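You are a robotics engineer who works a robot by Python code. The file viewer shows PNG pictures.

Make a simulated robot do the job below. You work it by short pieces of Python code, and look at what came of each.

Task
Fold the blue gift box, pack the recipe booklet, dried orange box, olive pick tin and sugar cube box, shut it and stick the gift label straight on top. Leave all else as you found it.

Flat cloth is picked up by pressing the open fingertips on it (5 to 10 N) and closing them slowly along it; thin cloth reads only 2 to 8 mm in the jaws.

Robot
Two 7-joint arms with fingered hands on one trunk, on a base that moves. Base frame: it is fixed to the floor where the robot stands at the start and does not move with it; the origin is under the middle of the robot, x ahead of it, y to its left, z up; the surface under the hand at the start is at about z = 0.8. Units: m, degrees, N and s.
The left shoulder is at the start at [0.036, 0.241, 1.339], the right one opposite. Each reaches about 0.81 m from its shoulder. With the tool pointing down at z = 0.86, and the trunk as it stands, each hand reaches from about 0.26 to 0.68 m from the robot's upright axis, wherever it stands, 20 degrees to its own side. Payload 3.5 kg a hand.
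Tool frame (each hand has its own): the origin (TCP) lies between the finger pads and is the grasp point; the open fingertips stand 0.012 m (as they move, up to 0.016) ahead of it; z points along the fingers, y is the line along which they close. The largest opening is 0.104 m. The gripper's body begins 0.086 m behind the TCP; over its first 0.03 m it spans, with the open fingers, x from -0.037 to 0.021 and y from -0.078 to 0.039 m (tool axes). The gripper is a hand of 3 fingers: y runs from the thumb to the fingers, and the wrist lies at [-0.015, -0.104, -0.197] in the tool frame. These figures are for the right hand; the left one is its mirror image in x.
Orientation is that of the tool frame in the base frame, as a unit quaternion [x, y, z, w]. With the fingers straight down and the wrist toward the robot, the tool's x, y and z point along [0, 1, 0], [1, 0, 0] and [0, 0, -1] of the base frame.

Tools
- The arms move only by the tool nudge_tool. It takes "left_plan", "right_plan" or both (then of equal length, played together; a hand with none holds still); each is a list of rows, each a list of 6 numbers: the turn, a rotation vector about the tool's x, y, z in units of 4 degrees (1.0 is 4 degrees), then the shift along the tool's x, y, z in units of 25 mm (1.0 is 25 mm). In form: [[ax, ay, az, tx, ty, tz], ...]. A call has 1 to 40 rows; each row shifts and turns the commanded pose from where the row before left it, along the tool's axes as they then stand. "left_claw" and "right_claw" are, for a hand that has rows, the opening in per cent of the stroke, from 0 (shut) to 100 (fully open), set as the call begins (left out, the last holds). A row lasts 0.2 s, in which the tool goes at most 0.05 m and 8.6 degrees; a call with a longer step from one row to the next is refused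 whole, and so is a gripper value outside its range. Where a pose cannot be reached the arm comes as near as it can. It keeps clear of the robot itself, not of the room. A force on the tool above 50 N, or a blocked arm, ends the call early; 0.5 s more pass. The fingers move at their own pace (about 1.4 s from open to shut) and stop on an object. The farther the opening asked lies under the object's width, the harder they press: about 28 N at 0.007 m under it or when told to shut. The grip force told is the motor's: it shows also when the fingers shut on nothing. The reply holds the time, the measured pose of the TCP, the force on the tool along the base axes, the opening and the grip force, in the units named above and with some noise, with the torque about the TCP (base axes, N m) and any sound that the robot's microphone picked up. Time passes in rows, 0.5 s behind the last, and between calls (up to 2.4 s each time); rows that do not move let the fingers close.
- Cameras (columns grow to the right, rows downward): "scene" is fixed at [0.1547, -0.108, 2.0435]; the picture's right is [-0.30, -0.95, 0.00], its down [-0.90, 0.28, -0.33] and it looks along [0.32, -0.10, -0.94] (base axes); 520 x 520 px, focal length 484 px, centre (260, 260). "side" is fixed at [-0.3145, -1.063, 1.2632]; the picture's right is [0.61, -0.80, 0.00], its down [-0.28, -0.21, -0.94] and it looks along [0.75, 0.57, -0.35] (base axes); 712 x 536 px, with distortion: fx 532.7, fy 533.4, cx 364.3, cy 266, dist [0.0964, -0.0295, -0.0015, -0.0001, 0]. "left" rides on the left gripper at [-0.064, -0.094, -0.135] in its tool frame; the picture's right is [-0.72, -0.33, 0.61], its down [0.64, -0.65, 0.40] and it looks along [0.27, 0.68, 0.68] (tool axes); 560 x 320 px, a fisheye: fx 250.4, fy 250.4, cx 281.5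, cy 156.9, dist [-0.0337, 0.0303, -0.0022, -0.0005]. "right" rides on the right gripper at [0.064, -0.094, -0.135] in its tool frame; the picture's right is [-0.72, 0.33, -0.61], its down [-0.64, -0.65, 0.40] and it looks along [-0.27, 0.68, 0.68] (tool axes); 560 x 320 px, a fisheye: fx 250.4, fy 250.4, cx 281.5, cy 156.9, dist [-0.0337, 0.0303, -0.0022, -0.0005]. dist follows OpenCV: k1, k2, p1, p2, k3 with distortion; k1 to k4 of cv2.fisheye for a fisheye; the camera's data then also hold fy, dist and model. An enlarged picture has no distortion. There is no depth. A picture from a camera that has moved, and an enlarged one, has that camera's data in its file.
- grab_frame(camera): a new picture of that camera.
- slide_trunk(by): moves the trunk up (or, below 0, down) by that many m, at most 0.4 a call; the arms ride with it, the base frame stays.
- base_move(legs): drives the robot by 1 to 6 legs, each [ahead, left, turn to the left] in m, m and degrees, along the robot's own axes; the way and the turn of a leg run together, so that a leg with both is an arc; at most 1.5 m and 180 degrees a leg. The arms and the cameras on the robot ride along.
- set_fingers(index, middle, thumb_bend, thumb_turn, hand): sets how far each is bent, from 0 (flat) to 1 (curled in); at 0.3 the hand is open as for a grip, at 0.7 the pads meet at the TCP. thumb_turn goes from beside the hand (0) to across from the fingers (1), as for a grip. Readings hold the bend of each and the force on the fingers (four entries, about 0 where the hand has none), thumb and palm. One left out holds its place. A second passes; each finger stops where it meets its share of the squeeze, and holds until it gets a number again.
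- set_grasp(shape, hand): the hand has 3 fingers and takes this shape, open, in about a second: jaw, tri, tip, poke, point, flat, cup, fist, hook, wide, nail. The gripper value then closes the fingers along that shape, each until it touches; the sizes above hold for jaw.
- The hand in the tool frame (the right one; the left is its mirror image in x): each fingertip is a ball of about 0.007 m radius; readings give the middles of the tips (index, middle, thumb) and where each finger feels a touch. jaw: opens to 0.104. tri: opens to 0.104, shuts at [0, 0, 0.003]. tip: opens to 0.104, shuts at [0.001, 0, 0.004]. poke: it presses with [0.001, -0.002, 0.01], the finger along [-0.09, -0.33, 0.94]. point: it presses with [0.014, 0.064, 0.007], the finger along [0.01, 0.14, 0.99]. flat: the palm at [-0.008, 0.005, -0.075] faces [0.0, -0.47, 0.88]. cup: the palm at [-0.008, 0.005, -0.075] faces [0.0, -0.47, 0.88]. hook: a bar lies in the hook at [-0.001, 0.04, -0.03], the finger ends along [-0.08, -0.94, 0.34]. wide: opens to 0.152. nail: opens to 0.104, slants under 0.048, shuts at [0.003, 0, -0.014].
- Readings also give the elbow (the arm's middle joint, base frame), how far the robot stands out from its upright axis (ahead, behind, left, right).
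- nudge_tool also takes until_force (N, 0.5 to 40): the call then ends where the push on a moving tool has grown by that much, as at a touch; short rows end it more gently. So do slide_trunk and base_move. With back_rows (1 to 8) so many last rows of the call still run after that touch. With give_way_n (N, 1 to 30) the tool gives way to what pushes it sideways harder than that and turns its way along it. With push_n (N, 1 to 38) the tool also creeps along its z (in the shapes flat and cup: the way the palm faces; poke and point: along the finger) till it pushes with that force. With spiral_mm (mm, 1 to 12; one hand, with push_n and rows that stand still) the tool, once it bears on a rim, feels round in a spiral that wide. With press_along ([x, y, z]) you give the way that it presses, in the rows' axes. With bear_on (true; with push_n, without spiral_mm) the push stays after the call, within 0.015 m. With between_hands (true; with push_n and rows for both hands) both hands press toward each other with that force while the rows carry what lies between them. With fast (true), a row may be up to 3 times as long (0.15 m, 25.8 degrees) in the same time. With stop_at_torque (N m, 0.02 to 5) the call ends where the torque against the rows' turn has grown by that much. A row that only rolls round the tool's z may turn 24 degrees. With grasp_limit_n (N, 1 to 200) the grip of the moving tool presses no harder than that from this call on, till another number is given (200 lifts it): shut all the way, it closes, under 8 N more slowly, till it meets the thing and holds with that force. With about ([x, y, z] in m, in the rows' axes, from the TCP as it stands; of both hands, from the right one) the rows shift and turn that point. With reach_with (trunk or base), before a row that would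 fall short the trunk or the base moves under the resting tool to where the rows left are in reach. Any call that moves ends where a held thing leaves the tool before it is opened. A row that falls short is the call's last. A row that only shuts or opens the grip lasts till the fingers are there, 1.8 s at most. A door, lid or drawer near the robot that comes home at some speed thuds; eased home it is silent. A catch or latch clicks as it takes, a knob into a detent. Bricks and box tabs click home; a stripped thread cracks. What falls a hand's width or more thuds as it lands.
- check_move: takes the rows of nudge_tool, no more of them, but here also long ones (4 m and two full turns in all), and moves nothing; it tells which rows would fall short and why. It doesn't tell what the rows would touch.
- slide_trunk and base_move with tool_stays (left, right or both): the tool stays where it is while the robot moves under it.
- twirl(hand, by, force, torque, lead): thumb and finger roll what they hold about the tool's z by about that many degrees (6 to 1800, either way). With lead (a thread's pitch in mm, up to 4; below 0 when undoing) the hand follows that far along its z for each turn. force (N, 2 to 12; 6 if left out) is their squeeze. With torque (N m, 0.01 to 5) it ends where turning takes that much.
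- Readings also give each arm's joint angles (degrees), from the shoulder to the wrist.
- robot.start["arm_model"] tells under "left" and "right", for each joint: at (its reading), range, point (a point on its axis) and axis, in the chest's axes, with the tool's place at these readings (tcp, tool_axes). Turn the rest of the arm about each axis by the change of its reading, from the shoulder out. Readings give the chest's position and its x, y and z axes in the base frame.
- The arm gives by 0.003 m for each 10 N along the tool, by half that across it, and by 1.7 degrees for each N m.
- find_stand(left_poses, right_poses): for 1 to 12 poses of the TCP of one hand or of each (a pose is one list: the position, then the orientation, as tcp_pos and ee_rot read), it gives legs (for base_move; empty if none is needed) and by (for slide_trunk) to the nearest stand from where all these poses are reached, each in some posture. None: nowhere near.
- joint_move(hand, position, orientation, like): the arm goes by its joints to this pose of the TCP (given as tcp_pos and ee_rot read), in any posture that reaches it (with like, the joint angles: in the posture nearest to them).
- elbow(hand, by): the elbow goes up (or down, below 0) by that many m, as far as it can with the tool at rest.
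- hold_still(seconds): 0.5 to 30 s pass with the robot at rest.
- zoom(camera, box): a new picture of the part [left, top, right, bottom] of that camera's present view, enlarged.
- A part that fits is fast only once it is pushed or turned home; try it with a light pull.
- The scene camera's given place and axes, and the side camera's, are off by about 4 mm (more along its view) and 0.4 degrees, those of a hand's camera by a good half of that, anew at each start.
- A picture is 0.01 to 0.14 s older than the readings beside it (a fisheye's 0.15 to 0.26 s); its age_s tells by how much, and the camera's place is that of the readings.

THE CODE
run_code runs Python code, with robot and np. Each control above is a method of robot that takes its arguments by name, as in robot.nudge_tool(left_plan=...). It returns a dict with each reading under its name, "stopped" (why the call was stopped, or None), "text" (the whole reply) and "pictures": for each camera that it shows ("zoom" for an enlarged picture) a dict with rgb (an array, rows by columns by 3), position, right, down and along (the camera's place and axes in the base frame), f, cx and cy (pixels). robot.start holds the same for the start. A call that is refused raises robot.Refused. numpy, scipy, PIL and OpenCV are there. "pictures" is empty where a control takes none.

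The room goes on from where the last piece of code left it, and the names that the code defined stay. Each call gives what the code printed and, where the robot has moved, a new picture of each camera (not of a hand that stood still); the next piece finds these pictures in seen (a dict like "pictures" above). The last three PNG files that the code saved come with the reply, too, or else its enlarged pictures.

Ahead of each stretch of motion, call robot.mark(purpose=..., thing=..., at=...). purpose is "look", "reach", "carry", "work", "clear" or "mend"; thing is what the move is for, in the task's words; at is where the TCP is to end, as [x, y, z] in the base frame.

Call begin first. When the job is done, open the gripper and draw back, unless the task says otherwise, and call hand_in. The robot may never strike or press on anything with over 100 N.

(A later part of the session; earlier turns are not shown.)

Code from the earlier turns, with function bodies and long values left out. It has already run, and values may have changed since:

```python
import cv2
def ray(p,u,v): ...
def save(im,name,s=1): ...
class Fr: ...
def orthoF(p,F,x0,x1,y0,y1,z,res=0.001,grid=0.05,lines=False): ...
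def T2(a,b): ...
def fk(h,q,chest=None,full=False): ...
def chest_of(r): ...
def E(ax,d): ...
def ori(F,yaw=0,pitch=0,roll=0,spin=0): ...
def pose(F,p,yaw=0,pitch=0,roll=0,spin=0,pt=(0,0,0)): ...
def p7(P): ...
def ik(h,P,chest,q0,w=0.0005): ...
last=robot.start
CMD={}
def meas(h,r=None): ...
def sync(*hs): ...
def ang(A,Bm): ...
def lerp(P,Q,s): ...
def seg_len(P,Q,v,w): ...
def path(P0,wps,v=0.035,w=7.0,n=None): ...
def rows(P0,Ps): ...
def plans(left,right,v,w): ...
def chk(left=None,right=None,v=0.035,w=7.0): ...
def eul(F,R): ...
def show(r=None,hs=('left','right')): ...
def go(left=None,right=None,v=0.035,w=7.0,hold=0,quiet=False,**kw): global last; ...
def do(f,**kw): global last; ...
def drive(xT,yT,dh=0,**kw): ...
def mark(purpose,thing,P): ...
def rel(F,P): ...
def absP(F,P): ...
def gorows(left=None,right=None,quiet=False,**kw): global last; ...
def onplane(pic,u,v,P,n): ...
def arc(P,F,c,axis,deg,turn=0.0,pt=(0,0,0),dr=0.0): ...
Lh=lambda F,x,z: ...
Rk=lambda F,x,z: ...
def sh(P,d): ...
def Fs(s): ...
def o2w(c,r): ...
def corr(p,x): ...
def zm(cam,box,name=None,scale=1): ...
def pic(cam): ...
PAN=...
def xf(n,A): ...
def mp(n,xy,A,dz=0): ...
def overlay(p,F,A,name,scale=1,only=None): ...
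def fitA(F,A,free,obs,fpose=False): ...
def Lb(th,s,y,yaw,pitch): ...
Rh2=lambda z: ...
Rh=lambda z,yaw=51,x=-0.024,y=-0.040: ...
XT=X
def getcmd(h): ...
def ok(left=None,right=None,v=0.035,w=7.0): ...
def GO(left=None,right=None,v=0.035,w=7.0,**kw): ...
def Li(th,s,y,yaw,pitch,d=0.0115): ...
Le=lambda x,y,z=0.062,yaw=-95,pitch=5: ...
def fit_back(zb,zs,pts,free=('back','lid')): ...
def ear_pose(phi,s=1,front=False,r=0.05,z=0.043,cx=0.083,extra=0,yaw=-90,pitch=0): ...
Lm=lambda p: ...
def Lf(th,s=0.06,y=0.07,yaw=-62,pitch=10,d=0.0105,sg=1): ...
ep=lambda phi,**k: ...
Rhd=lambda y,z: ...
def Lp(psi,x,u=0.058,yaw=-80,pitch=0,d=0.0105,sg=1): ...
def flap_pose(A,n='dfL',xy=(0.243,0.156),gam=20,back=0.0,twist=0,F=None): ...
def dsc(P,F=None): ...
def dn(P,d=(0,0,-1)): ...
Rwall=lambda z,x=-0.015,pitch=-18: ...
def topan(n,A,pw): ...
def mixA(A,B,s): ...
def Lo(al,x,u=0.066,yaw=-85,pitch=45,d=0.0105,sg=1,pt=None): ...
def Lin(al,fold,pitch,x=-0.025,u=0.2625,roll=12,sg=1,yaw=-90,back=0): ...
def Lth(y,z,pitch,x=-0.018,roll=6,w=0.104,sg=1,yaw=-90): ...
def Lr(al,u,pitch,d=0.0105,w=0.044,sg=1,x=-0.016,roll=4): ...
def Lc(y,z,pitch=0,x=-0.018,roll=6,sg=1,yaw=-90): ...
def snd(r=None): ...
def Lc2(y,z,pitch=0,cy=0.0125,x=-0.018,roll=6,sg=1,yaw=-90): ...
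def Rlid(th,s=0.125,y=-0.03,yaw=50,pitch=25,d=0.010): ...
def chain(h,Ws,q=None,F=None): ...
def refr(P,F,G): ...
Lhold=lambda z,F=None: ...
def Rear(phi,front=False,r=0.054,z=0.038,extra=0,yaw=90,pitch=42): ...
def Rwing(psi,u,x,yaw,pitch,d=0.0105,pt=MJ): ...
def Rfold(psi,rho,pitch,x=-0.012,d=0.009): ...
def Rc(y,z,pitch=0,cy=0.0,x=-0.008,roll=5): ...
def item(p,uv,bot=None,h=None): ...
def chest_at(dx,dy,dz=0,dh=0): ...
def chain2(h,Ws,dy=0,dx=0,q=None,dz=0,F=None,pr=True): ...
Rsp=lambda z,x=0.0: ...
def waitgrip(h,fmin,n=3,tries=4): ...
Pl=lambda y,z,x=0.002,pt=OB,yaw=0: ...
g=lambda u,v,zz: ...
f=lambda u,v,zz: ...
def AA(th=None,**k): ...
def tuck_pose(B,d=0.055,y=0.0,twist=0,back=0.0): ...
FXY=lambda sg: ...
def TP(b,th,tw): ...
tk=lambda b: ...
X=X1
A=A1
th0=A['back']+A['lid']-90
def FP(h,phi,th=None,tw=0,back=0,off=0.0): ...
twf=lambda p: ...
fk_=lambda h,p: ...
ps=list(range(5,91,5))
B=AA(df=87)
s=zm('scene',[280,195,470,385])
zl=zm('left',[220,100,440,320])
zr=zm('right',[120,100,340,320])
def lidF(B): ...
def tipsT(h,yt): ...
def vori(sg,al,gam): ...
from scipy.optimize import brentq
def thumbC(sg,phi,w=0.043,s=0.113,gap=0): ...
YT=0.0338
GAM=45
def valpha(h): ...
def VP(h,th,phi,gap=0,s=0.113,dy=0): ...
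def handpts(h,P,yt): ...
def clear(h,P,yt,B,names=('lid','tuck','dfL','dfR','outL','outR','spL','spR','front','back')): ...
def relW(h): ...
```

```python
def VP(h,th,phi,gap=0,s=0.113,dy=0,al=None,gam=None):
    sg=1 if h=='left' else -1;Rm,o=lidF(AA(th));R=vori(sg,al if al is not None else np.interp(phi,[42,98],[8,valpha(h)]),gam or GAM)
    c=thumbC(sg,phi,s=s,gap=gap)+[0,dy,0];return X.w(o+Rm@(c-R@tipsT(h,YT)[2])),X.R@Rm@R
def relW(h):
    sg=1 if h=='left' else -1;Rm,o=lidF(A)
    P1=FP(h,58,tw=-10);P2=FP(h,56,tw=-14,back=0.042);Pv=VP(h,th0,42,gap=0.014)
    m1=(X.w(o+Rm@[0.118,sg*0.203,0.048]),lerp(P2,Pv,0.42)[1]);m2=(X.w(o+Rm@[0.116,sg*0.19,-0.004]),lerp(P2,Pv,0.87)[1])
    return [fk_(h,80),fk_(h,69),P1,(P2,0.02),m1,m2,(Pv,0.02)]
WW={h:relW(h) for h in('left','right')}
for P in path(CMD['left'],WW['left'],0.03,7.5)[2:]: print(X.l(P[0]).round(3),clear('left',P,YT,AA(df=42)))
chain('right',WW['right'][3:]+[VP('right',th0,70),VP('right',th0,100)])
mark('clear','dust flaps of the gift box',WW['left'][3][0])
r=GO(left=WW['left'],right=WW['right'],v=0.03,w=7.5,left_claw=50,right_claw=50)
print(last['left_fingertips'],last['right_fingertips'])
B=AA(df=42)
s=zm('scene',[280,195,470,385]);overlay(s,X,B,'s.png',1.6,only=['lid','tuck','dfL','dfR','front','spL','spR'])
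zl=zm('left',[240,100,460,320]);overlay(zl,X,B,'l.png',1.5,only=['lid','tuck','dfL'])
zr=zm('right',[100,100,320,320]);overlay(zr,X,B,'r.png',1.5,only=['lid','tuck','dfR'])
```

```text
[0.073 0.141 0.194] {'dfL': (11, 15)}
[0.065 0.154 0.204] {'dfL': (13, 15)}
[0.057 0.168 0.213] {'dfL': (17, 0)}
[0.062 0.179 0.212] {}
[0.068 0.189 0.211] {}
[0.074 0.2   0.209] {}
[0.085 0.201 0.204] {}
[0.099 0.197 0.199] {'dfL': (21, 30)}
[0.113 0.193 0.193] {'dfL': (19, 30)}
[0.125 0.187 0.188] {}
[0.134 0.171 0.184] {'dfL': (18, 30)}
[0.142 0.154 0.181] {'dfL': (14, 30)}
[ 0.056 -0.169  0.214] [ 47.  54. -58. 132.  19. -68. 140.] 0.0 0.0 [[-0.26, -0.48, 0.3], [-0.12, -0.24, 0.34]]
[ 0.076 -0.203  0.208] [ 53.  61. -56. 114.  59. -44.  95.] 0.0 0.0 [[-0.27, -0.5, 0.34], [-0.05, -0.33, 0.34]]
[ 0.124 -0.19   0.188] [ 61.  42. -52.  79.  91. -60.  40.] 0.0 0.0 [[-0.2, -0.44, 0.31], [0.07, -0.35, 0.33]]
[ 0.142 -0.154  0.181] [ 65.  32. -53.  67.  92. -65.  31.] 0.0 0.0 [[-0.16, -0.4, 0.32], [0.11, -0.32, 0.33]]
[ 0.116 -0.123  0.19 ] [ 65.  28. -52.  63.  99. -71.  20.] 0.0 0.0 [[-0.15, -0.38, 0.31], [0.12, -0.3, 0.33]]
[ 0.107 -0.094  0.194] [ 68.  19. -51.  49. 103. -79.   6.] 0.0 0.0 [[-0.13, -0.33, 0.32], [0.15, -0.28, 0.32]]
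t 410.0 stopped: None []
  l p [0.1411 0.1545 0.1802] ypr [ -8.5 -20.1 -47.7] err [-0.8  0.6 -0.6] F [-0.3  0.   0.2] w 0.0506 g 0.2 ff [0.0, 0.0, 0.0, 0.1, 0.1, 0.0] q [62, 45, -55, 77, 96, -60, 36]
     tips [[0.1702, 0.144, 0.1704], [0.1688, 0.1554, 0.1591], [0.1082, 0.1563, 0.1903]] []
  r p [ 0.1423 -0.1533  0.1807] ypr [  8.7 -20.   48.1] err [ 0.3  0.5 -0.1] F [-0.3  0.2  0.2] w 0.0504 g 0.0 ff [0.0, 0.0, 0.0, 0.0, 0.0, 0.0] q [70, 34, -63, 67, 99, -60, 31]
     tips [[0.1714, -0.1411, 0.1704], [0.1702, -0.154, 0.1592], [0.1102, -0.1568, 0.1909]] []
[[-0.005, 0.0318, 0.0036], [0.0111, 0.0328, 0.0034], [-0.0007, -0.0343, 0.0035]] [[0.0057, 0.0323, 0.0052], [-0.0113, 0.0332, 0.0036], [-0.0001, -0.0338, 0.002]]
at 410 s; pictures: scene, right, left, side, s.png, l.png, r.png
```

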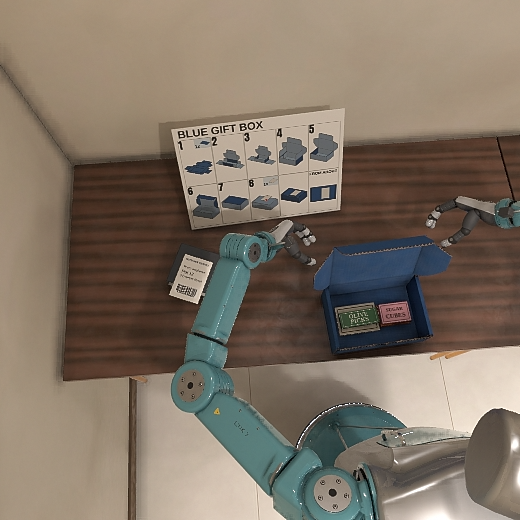

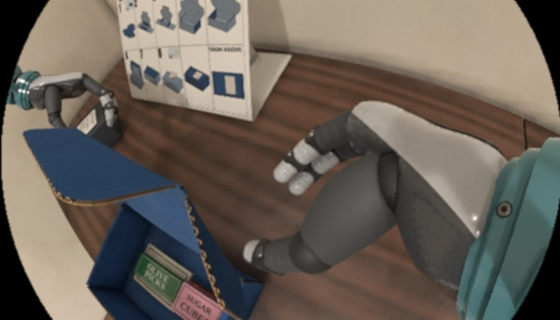

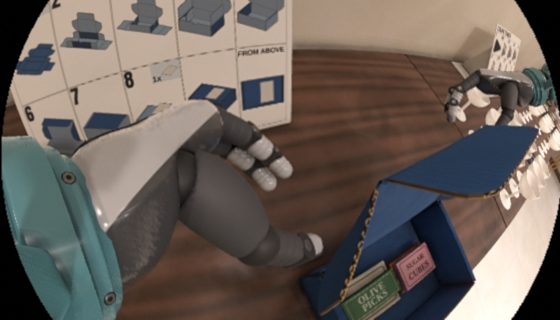

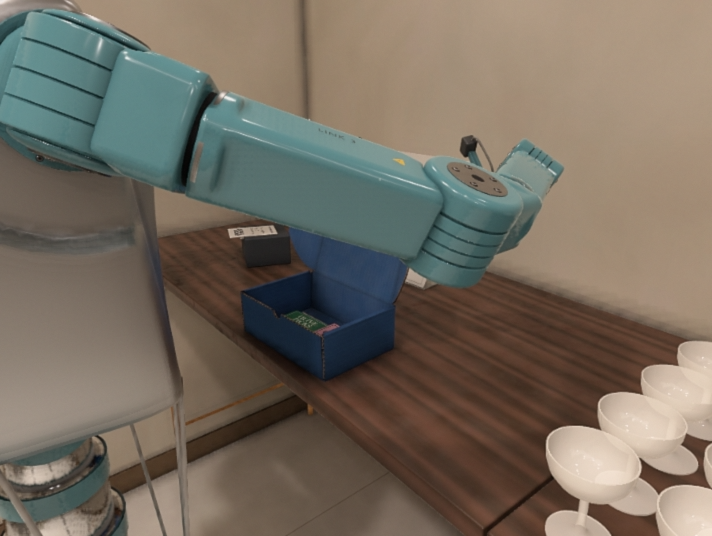

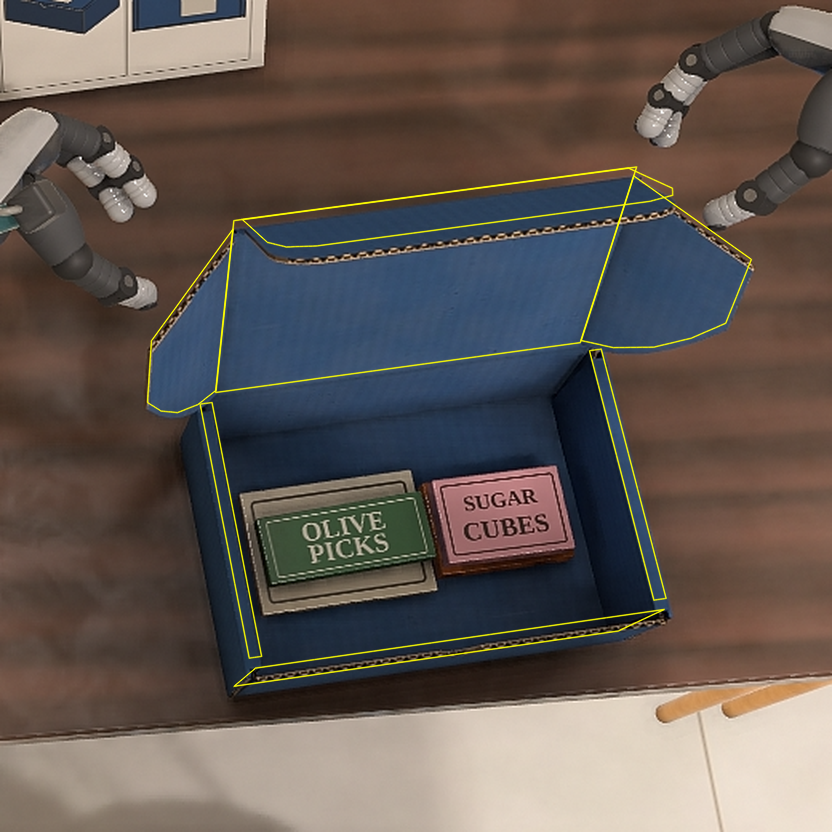

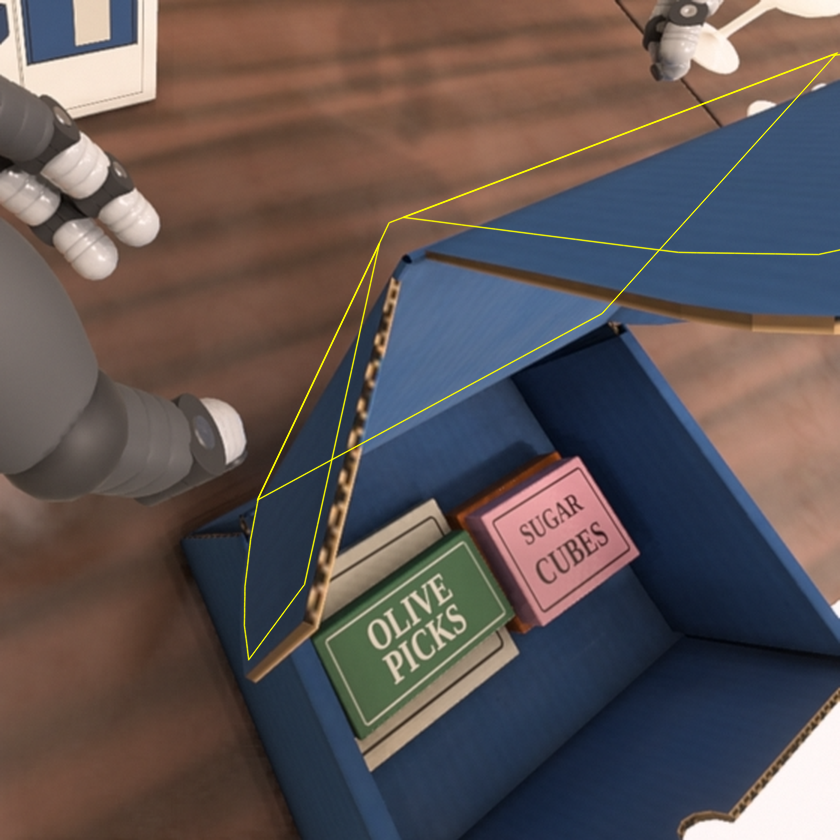

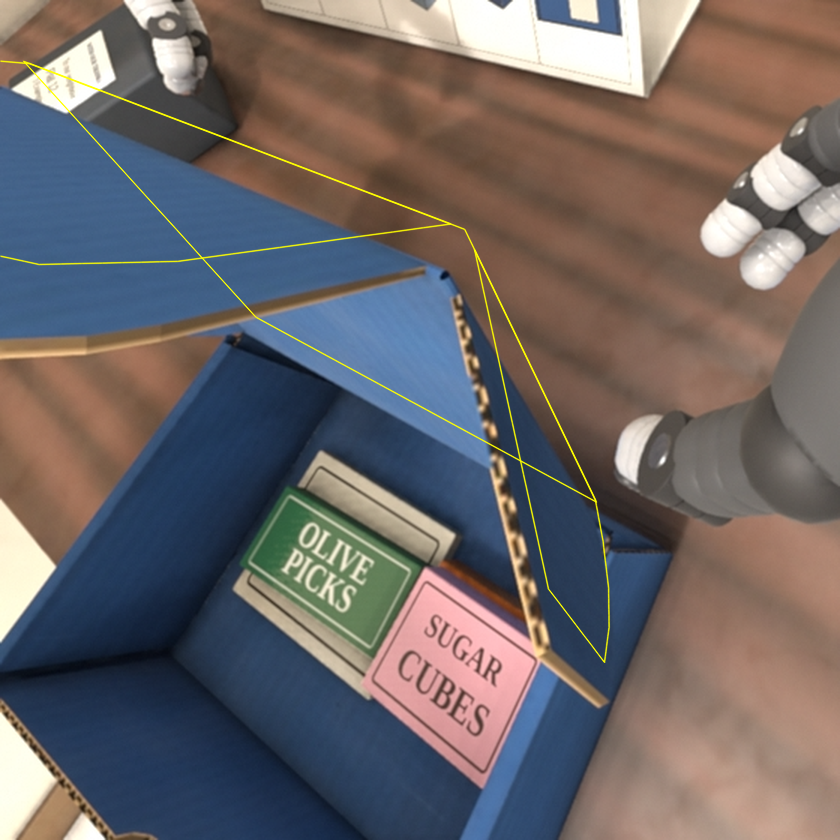

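```python
obs=[(s,1.6,'dfL',(0.2775,0.179),(153,349)),(s,1.6,'dfR',(0.2775,-0.179),(751,269)),(s,1.6,'front',(-0.158,0.1165),(255,678)),(s,1.6,'front',(-0.158,-0.1165),(664,620)),(s,1.6,'lid',(0.309,0.1085),(237,232)),(s,1.6,'front',(-0.078,0.1165),(234,694)),
(zl,1.5,'lid',(0.309,0.1085),(410,262)),(zl,1.5,'dfL',(0.2775,0.179),(317,625)),(zl,1.5,'dfL',(0.223,0.179),(255,682)),(zl,1.5,'dfL',(0.302,0.1085),(399,281)),(zl,1.5,'tuck',(0.384,0.084),(757,331))]
obr=[(zr,1.5,'lid',(0.309,-0.1085),(443,276)),(zr,1.5,'dfR',(0.2775,-0.179),(538,656)),(zr,1.5,'dfR',(0.223,-0.179),(602,708)),(zr,1.5,'dfR',(0.302,-0.1085),(453,297)),(zr,1.5,'tuck',(0.384,-0.084),(88,354))]
X1,A1=fitA(X,AA(df=42),['lid','tuck','back','dfL','dfR'],obs,True)
X2,A2=fitA(X,AA(df=42),['lid','tuck','back','dfL','dfR'],obs+obr,True)
for p,k,n,xy,uv in obr:
    o,d=ray(p,uv[0]/k,uv[1]/k);v=X1.w(mp(n,xy,A1))-o;print((X.R.T@(d*(v@d)-v)*1000).round(1))
overlay(s,X2,A2,'s.png',1.6,only=['lid','tuck','dfL','dfR','front','spL','spR'])
overlay(zl,X2,A2,'l.png',1.5,only=['lid','tuck','dfL','spL','spR','back'])
overlay(zr,X2,A2,'r.png',1.5,only=['lid','tuck','dfR','spL','spR','back'])
```

```text
{'lid': np.float64(-40.8), 'tuck': np.float64(71.0), 'back': np.float64(102.3), 'dfL': np.float64(40.2), 'dfR': np.float64(40.4)} [-5.6 -0.8 -0.5] res mm [ 1.   3.2  1.6  1.4  1.1  0.7  7.2  4.2  5.2  6.3 11.6]
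{'lid': np.float64(-39.0), 'tuck': np.float64(70.1), 'back': np.float64(101.4), 'dfL': np.float64(40.5), 'dfR': np.float64(39.3)} [-5.5  0.1 -0.6] res mm [ 1.2  2.9  1.3  0.7  1.6  0.5  6.8  3.4  5.3  5.9 12.5  7.2  4.5  4.
  6.7 11.4]
[-5.1  5.6  4.5]
[-4.  -0.1  1.2]
[ 4.8 -0.8 -1.7]
[-4.7  5.2  4.1]
[ 6.7 -2.9 -6.7]
at 410 s; pictures: s.png, l.png, r.png
```

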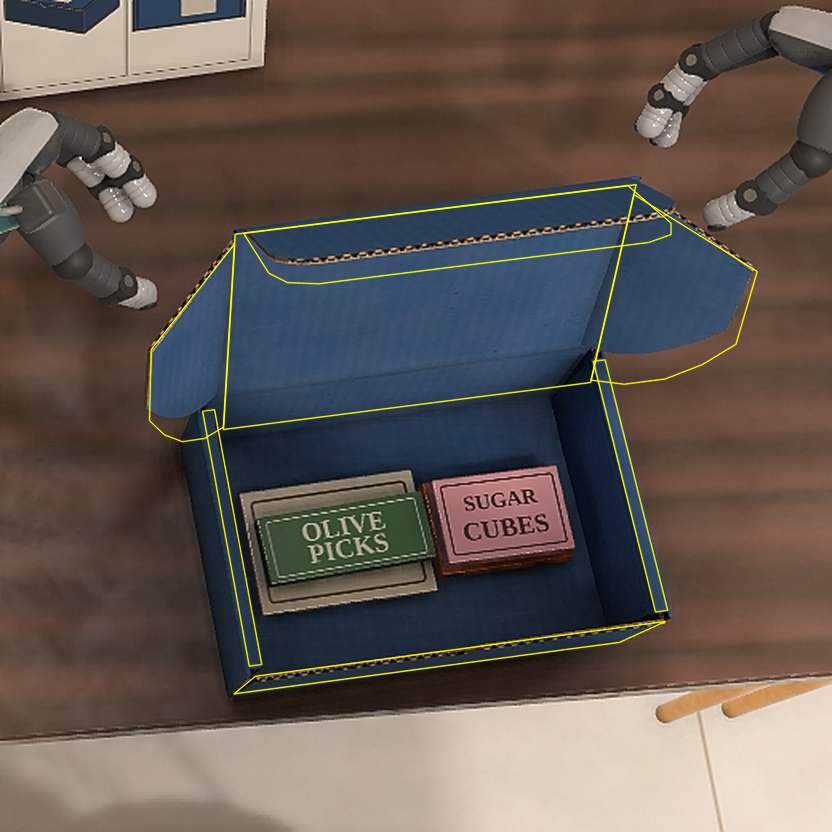

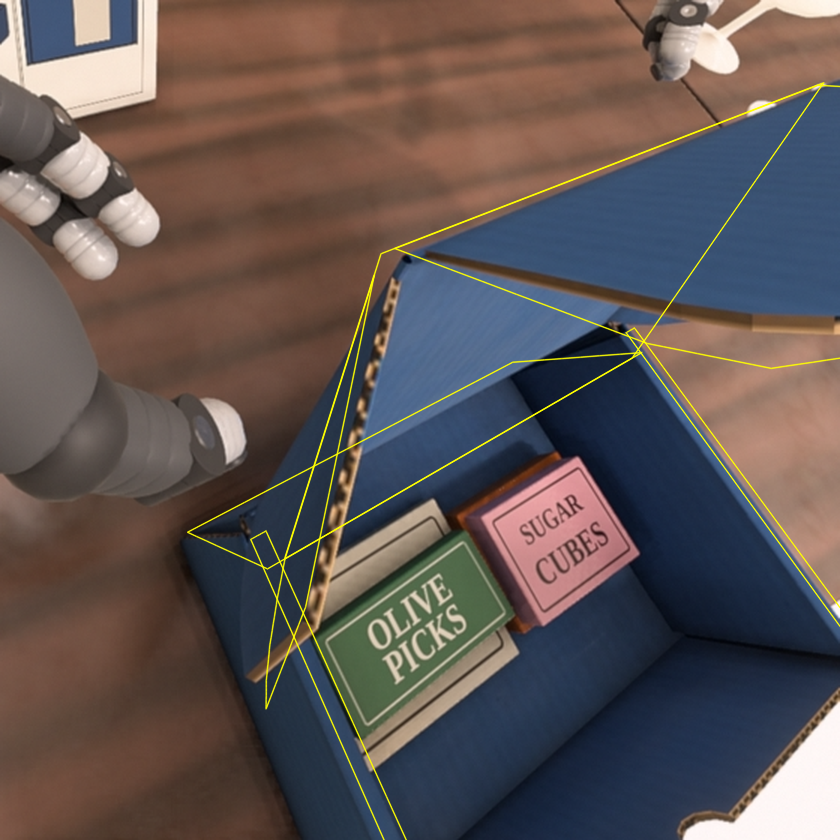

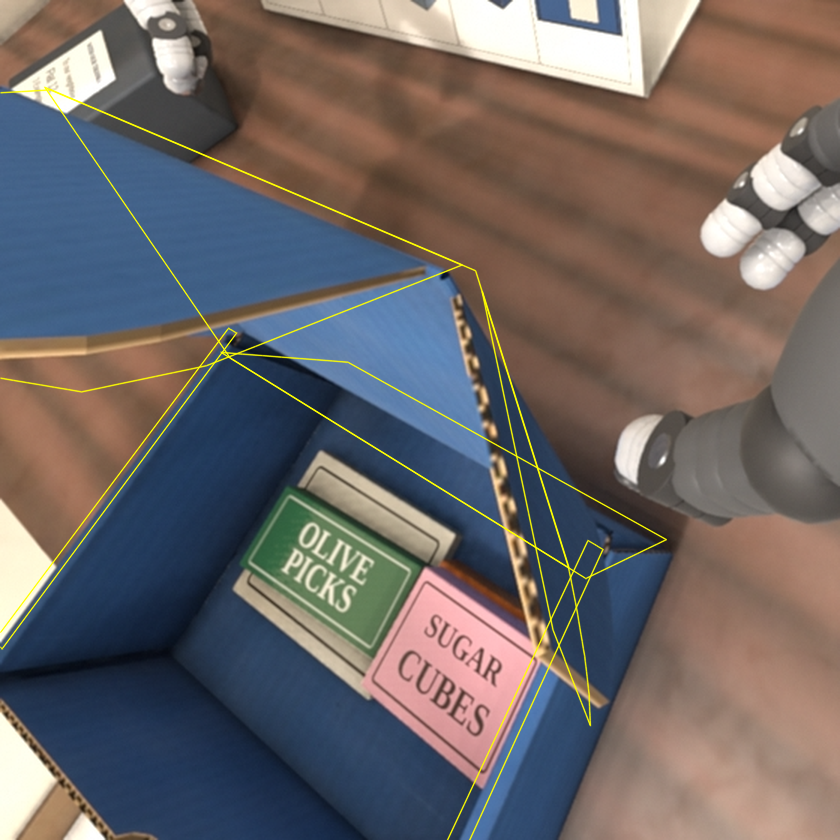

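```python
o2=[o for o in obs+obr if o[2]!='tuck']+[(s,1.6,'tuck',(0.384,0.0),(472,241))]*0+[(s,1.6,'lid',(0.157,0.1085),(218,399)),(s,1.6,'lid',(0.157,-0.1085),(583,350))]
X2,A2=fitA(X,AA(df=42),['lid','back','dfL','dfR'],o2,True)
overlay(s,X2,A2,'s.png',1.6,only=['lid','tuck','dfL','dfR','front','spL','spR'])
overlay(zl,X2,A2,'l.png',1.5,only=['lid','tuck','dfL','spL','spR','back'])
overlay(zr,X2,A2,'r.png',1.5,only=['lid','tuck','dfR','spL','spR','back'])
```

```text
{'lid': np.float64(-17.3), 'back': np.float64(88.5), 'dfL': np.float64(40.5), 'dfR': np.float64(39.6)} [-5.9  0.2 -0.5] res mm [2.1 4.6 0.8 0.9 1.4 0.3 2.7 0.2 0.6 2.5 2.1 1.9 1.9 2.4 0.6 1.6]
at 410 s; pictures: s.png, l.png, r.png
```

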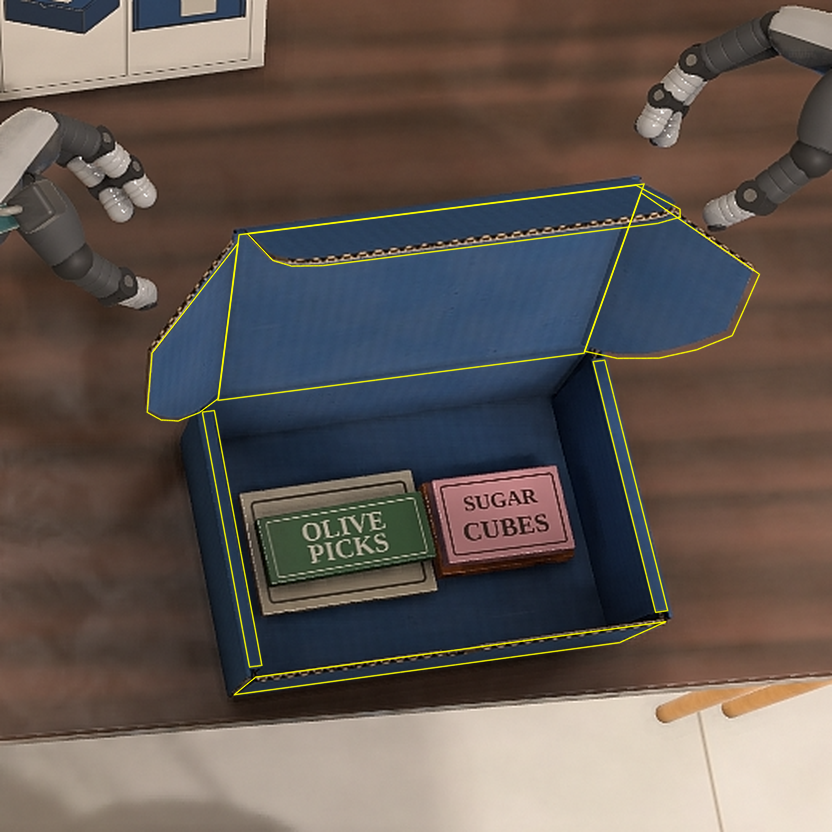

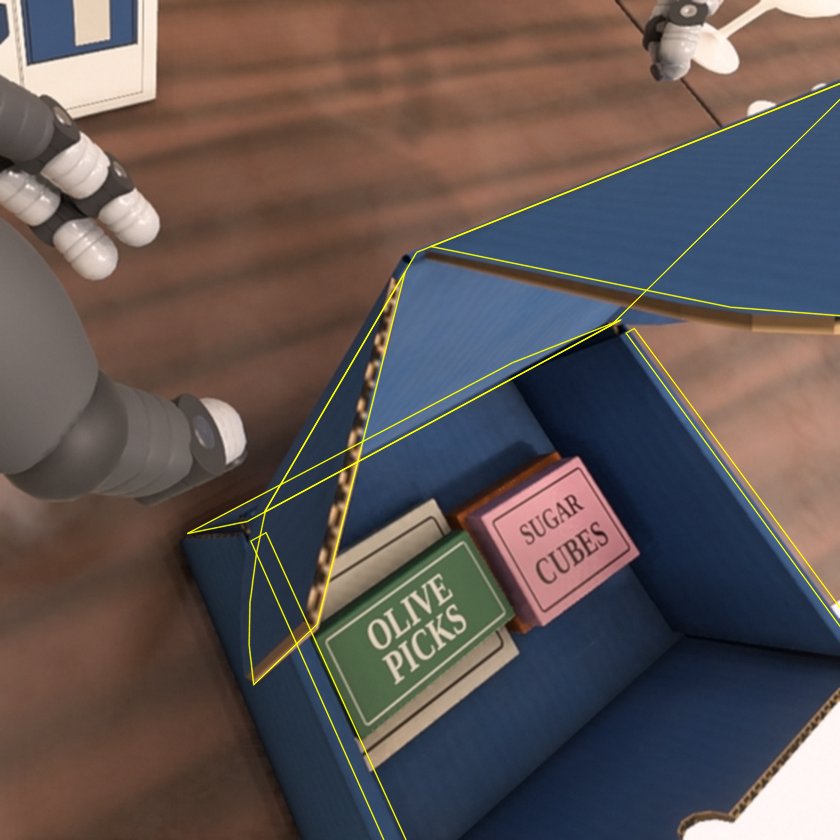

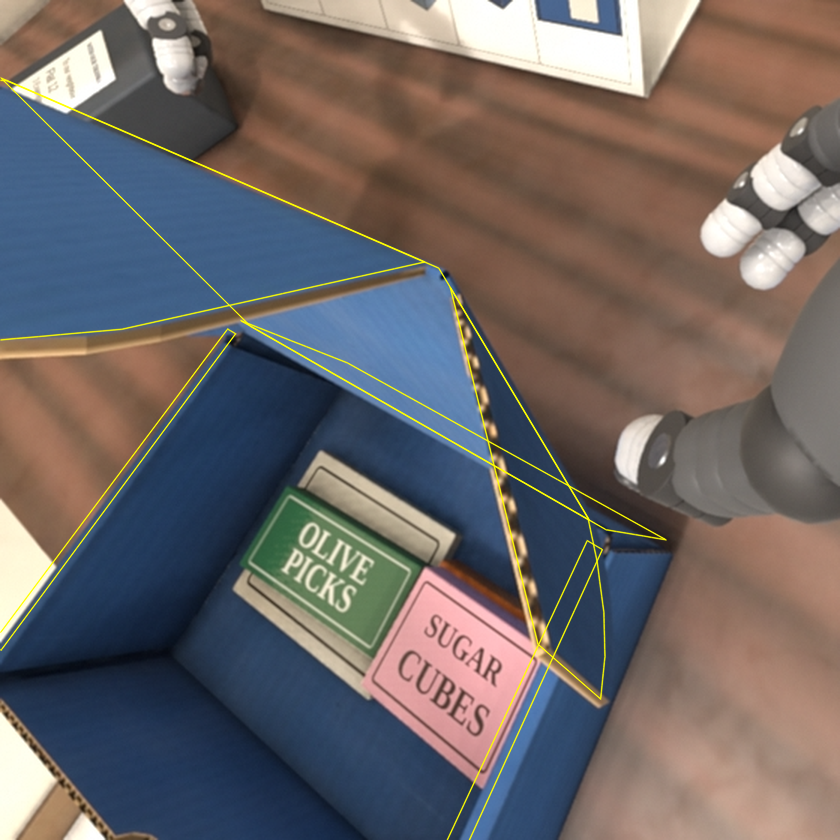

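```python
X=X2;FR=X;A=A2;th0=A['back']+A['lid']-90;print(th0)
def seqV(h):
    W=[(VP(h,th0,41,gap=0.003),0.012)]
    for p in range(48,101,6): W.append((VP(h,np.interp(p,[42,75,100],[th0,-13,-10]),p),0.010))
    for t in(-4,2,8,13): W.append((VP(h,t,100),0.012))
    return W
mark('work','lid of the gift box',VP('left',13,100))
r=GO(left=seqV('left'),right=seqV('right'),w=6,hold=1)
B=AA(13,df=97)
s=zm('scene',[280,195,470,385]);overlay(s,X,B,'s.png',1.6,only=['lid','tuck','dfL','dfR','front','spL','spR'])
zl=zm('left',[220,100,440,320]);overlay(zl,X,B,'l.png',1.5,only=['dfL','spL'])
zr=zm('right',[120,100,340,320]);overlay(zr,X,B,'r.png',1.5,only=['dfR','spR'])
```

```text
-18.82002944494458
t 413.3 stopped: None []
  l p [0.0404 0.0945 0.1901] ypr [-34.1  10.7 -37.7] err [0.  0.5 0.1] F [0.4 3.6 0.9] w 0.0516 g 0.1 ff [0.1, 0.0, 0.0, 0.0, 3.6, 0.0] q [48, 54, -52, 108, 94, -41, 10]
     tips [[0.0628, 0.0719, 0.1962], [0.0723, 0.081, 0.1869], [0.0126, 0.1112, 0.1812]] [('left_touch', [None, None, [-0.0035, -0.0378, 0.0114]])]
  r p [ 0.041  -0.0944  0.1898] ypr [34.1 10.7 37.8] err [ 0.6 -0.4 -0.2] F [-0.3 -4.9  0.8] w 0.052 g 0.0 ff [0.0, 0.1, 0.0, 0.0, 4.0, 0.0] q [55, 46, -58, 102, 95, -43, 8]
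     tips [[0.0631, -0.0702, 0.1952], [0.0733, -0.0806, 0.1864], [0.0133, -0.1123, 0.1801]] [('right_touch', [None, None, [0.0026, -0.0393, 0.0106]])]
at 413 s; pictures: scene, right, left, side, s.png, l.png, r.png
```

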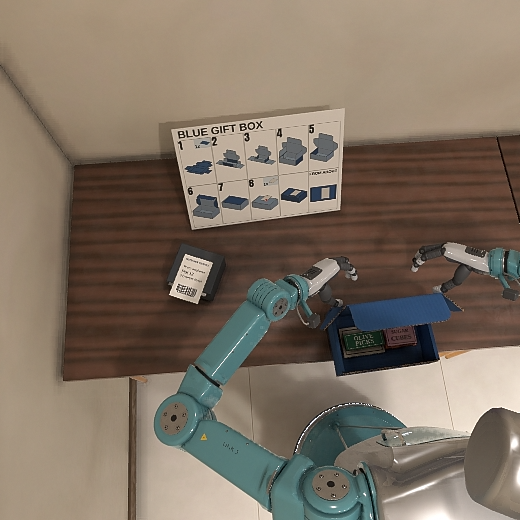

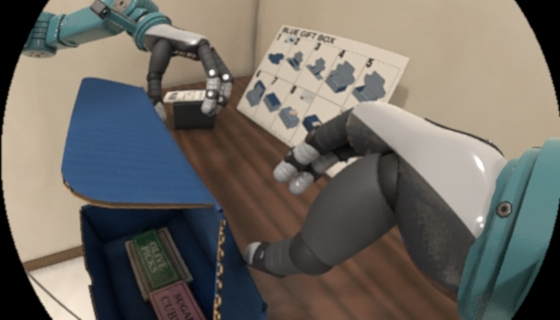

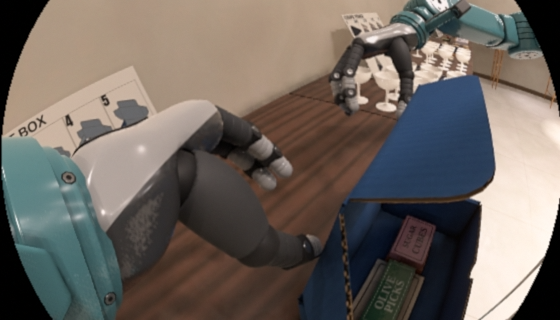

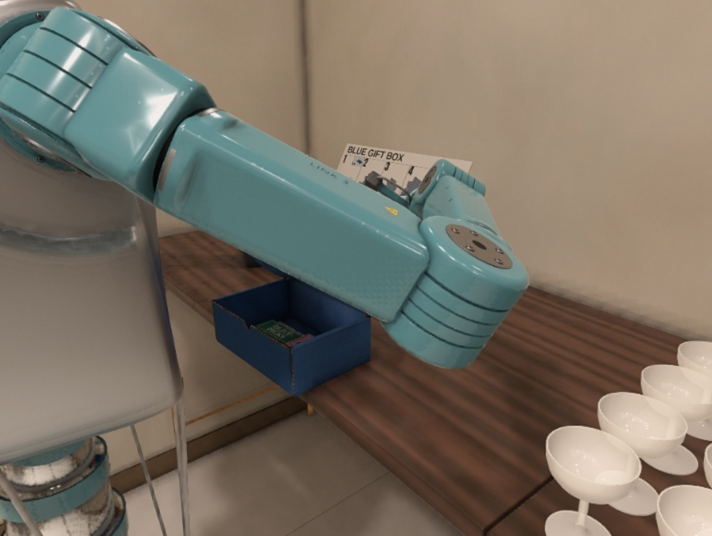

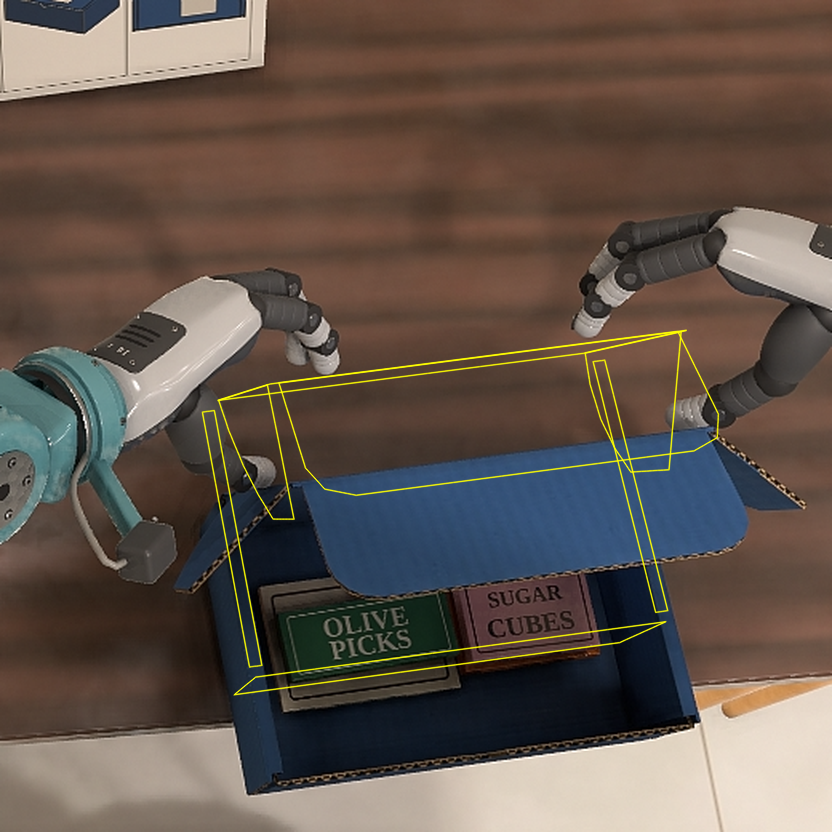

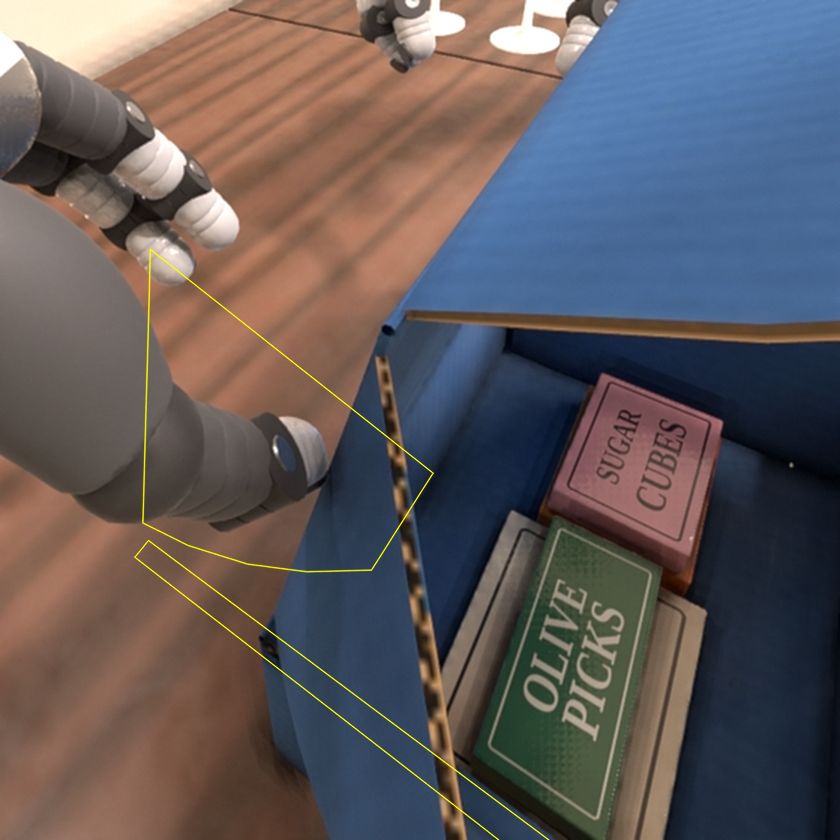

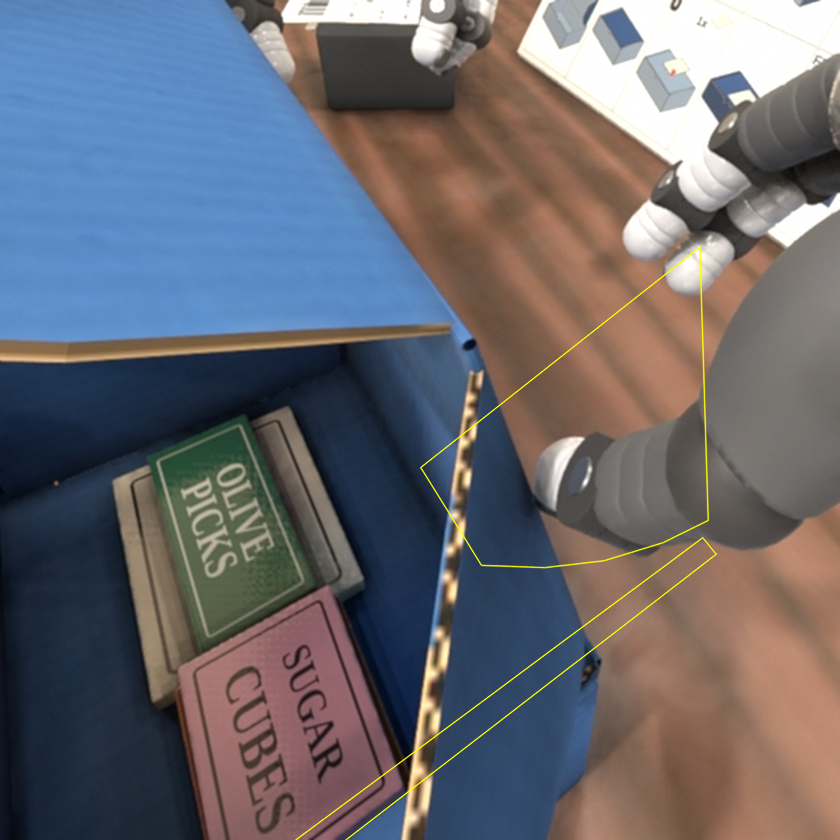

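```python
s=zm('scene',[300,240,480,420],'s.png',1.6)
sd=zm('side',[195,245,395,405],'sd.png',1.3)
obs=[(zl,1.5,'lid',(0.309,0.1085),(393,332)),(zl,1.5,'dfL',(0.302,0.1085),(388,357)),(zr,1.5,'lid',(0.309,-0.1085),(468,346)),(zr,1.5,'dfR',(0.302,-0.1085),(470,372))]
print(last['left_touch'],last['right_touch'],last['left_fingertips'],last['right_fingertips'])
```

```text
[None, None, [-0.0035, -0.0378, 0.0114]] [None, None, [0.0026, -0.0393, 0.0106]] [[-0.005, 0.0318, 0.0036], [0.0111, 0.0328, 0.0034], [0.0003, -0.0335, 0.0033]] [[0.0057, 0.0323, 0.0052], [-0.0113, 0.0332, 0.0036], [-0.0015, -0.0342, 0.0031]]
at 413 s; pictures: s.png, sd.png
```

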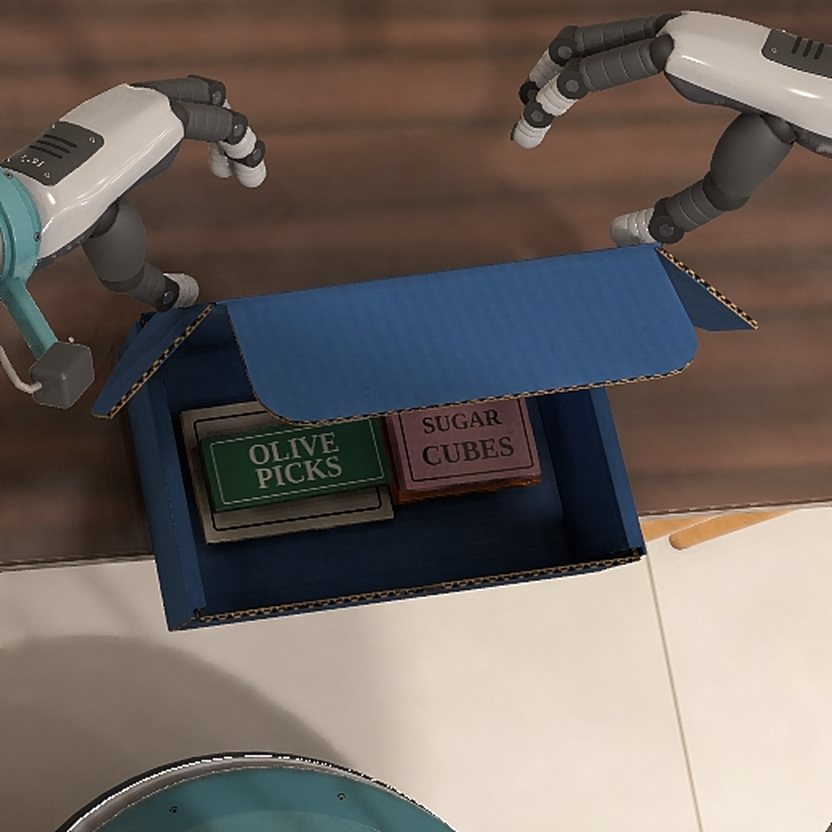

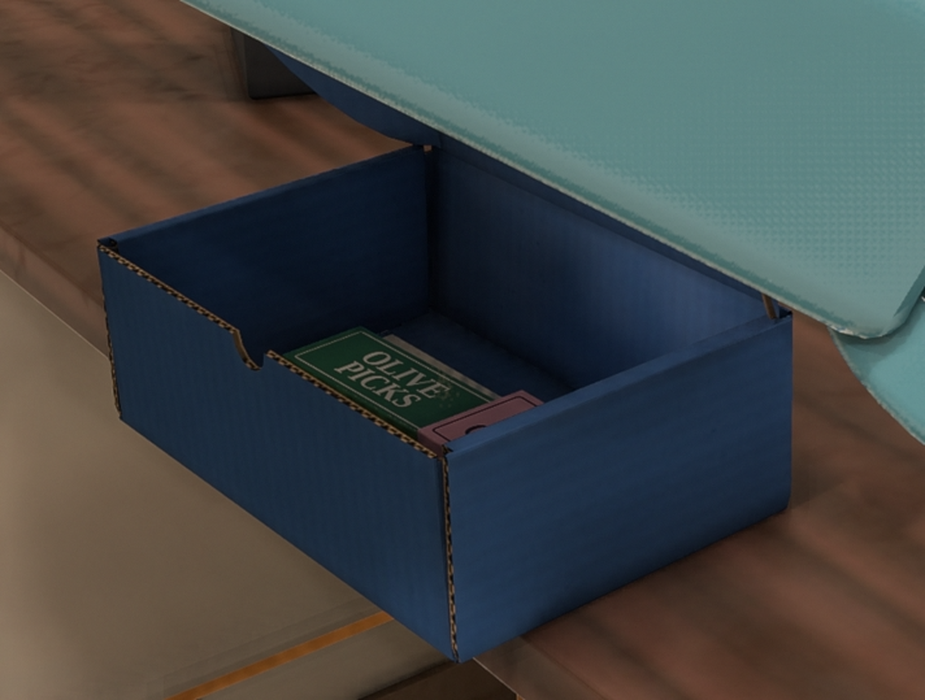

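```python
obs=[(zl,1.5,'lid',(0.309,0.1085),(393,332)),(zl,1.5,'dfL',(0.302,0.1085),(388,357)),(zr,1.5,'lid',(0.309,-0.1085),(468,346)),(zr,1.5,'dfR',(0.302,-0.1085),(470,372)),
(s,1.6,'front',(-0.158,0.1165),(199,616)),(s,1.6,'front',(-0.158,-0.1165),(640,553)),(s,1.6,'front',(-0.078,0.1165),(171,630)),(s,1.6,'dfL',(0.2775,0.179),(108,418)),(s,1.6,'dfR',(0.2775,-0.179),(755,328)),(s,1.6,'dfL',(0.223,0.179),(94,413)),
(sd,1.3,'front',(-0.158,0.1165),(102,246)),(sd,1.3,'front',(-0.158,-0.1165),(441,458)),(sd,1.3,'outR',(0.079,-0.119),(785,508)),(sd,1.3,'lid',(0.157,0.1085),(440,143))]
Xg=Fr(*X.w([-0.055,0,0])[:2],X.deg)
X2,A2=fitA(Xg,AA(5,df=45),['lid','back','dfL','dfR'],obs,True)
print(XT.l(X2.w([0,0,0])),X2.deg-XT.deg,A2['back']+A2['lid']-90)
overlay(s,X2,A2,'s.png',1.6,only=['lid','tuck','dfL','dfR','front','spL','spR'])
for h in('left','right'):
    P,R=meas(h);Rm,t=xf('lid',A2);print([((X2.l(P+R@np.array(q))-t)@Rm).round(4) for q in last[h+'_fingertips']+[last[h+'_touch'][2]]])
```

```text
{'lid': np.float64(18.0), 'back': np.float64(85.7), 'dfL': np.float64(41.5), 'dfR': np.float64(40.7)} [-2.3 -1.3  0.1] res mm [1.8 1.2 3.2 3.2 0.7 1.4 2.6 0.7 1.1 1.1 2.  2.3 3.  3.7]
[-0.00192925  0.13592629  0.        ] 3.2924522308093636 13.638033181076082
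[array([ 0.2606,  0.0729, -0.0625]), array([ 0.2493,  0.082 , -0.0696]), array([ 0.2578,  0.1123, -0.0103]), array([ 0.2549,  0.1076, -0.002 ])]
[array([ 0.2597, -0.0692, -0.0622]), array([ 0.2487, -0.0797, -0.0701]), array([ 0.2568, -0.1111, -0.0102]), array([ 0.2545, -0.1071, -0.0014])]
at 413 s; pictures: s.png
```

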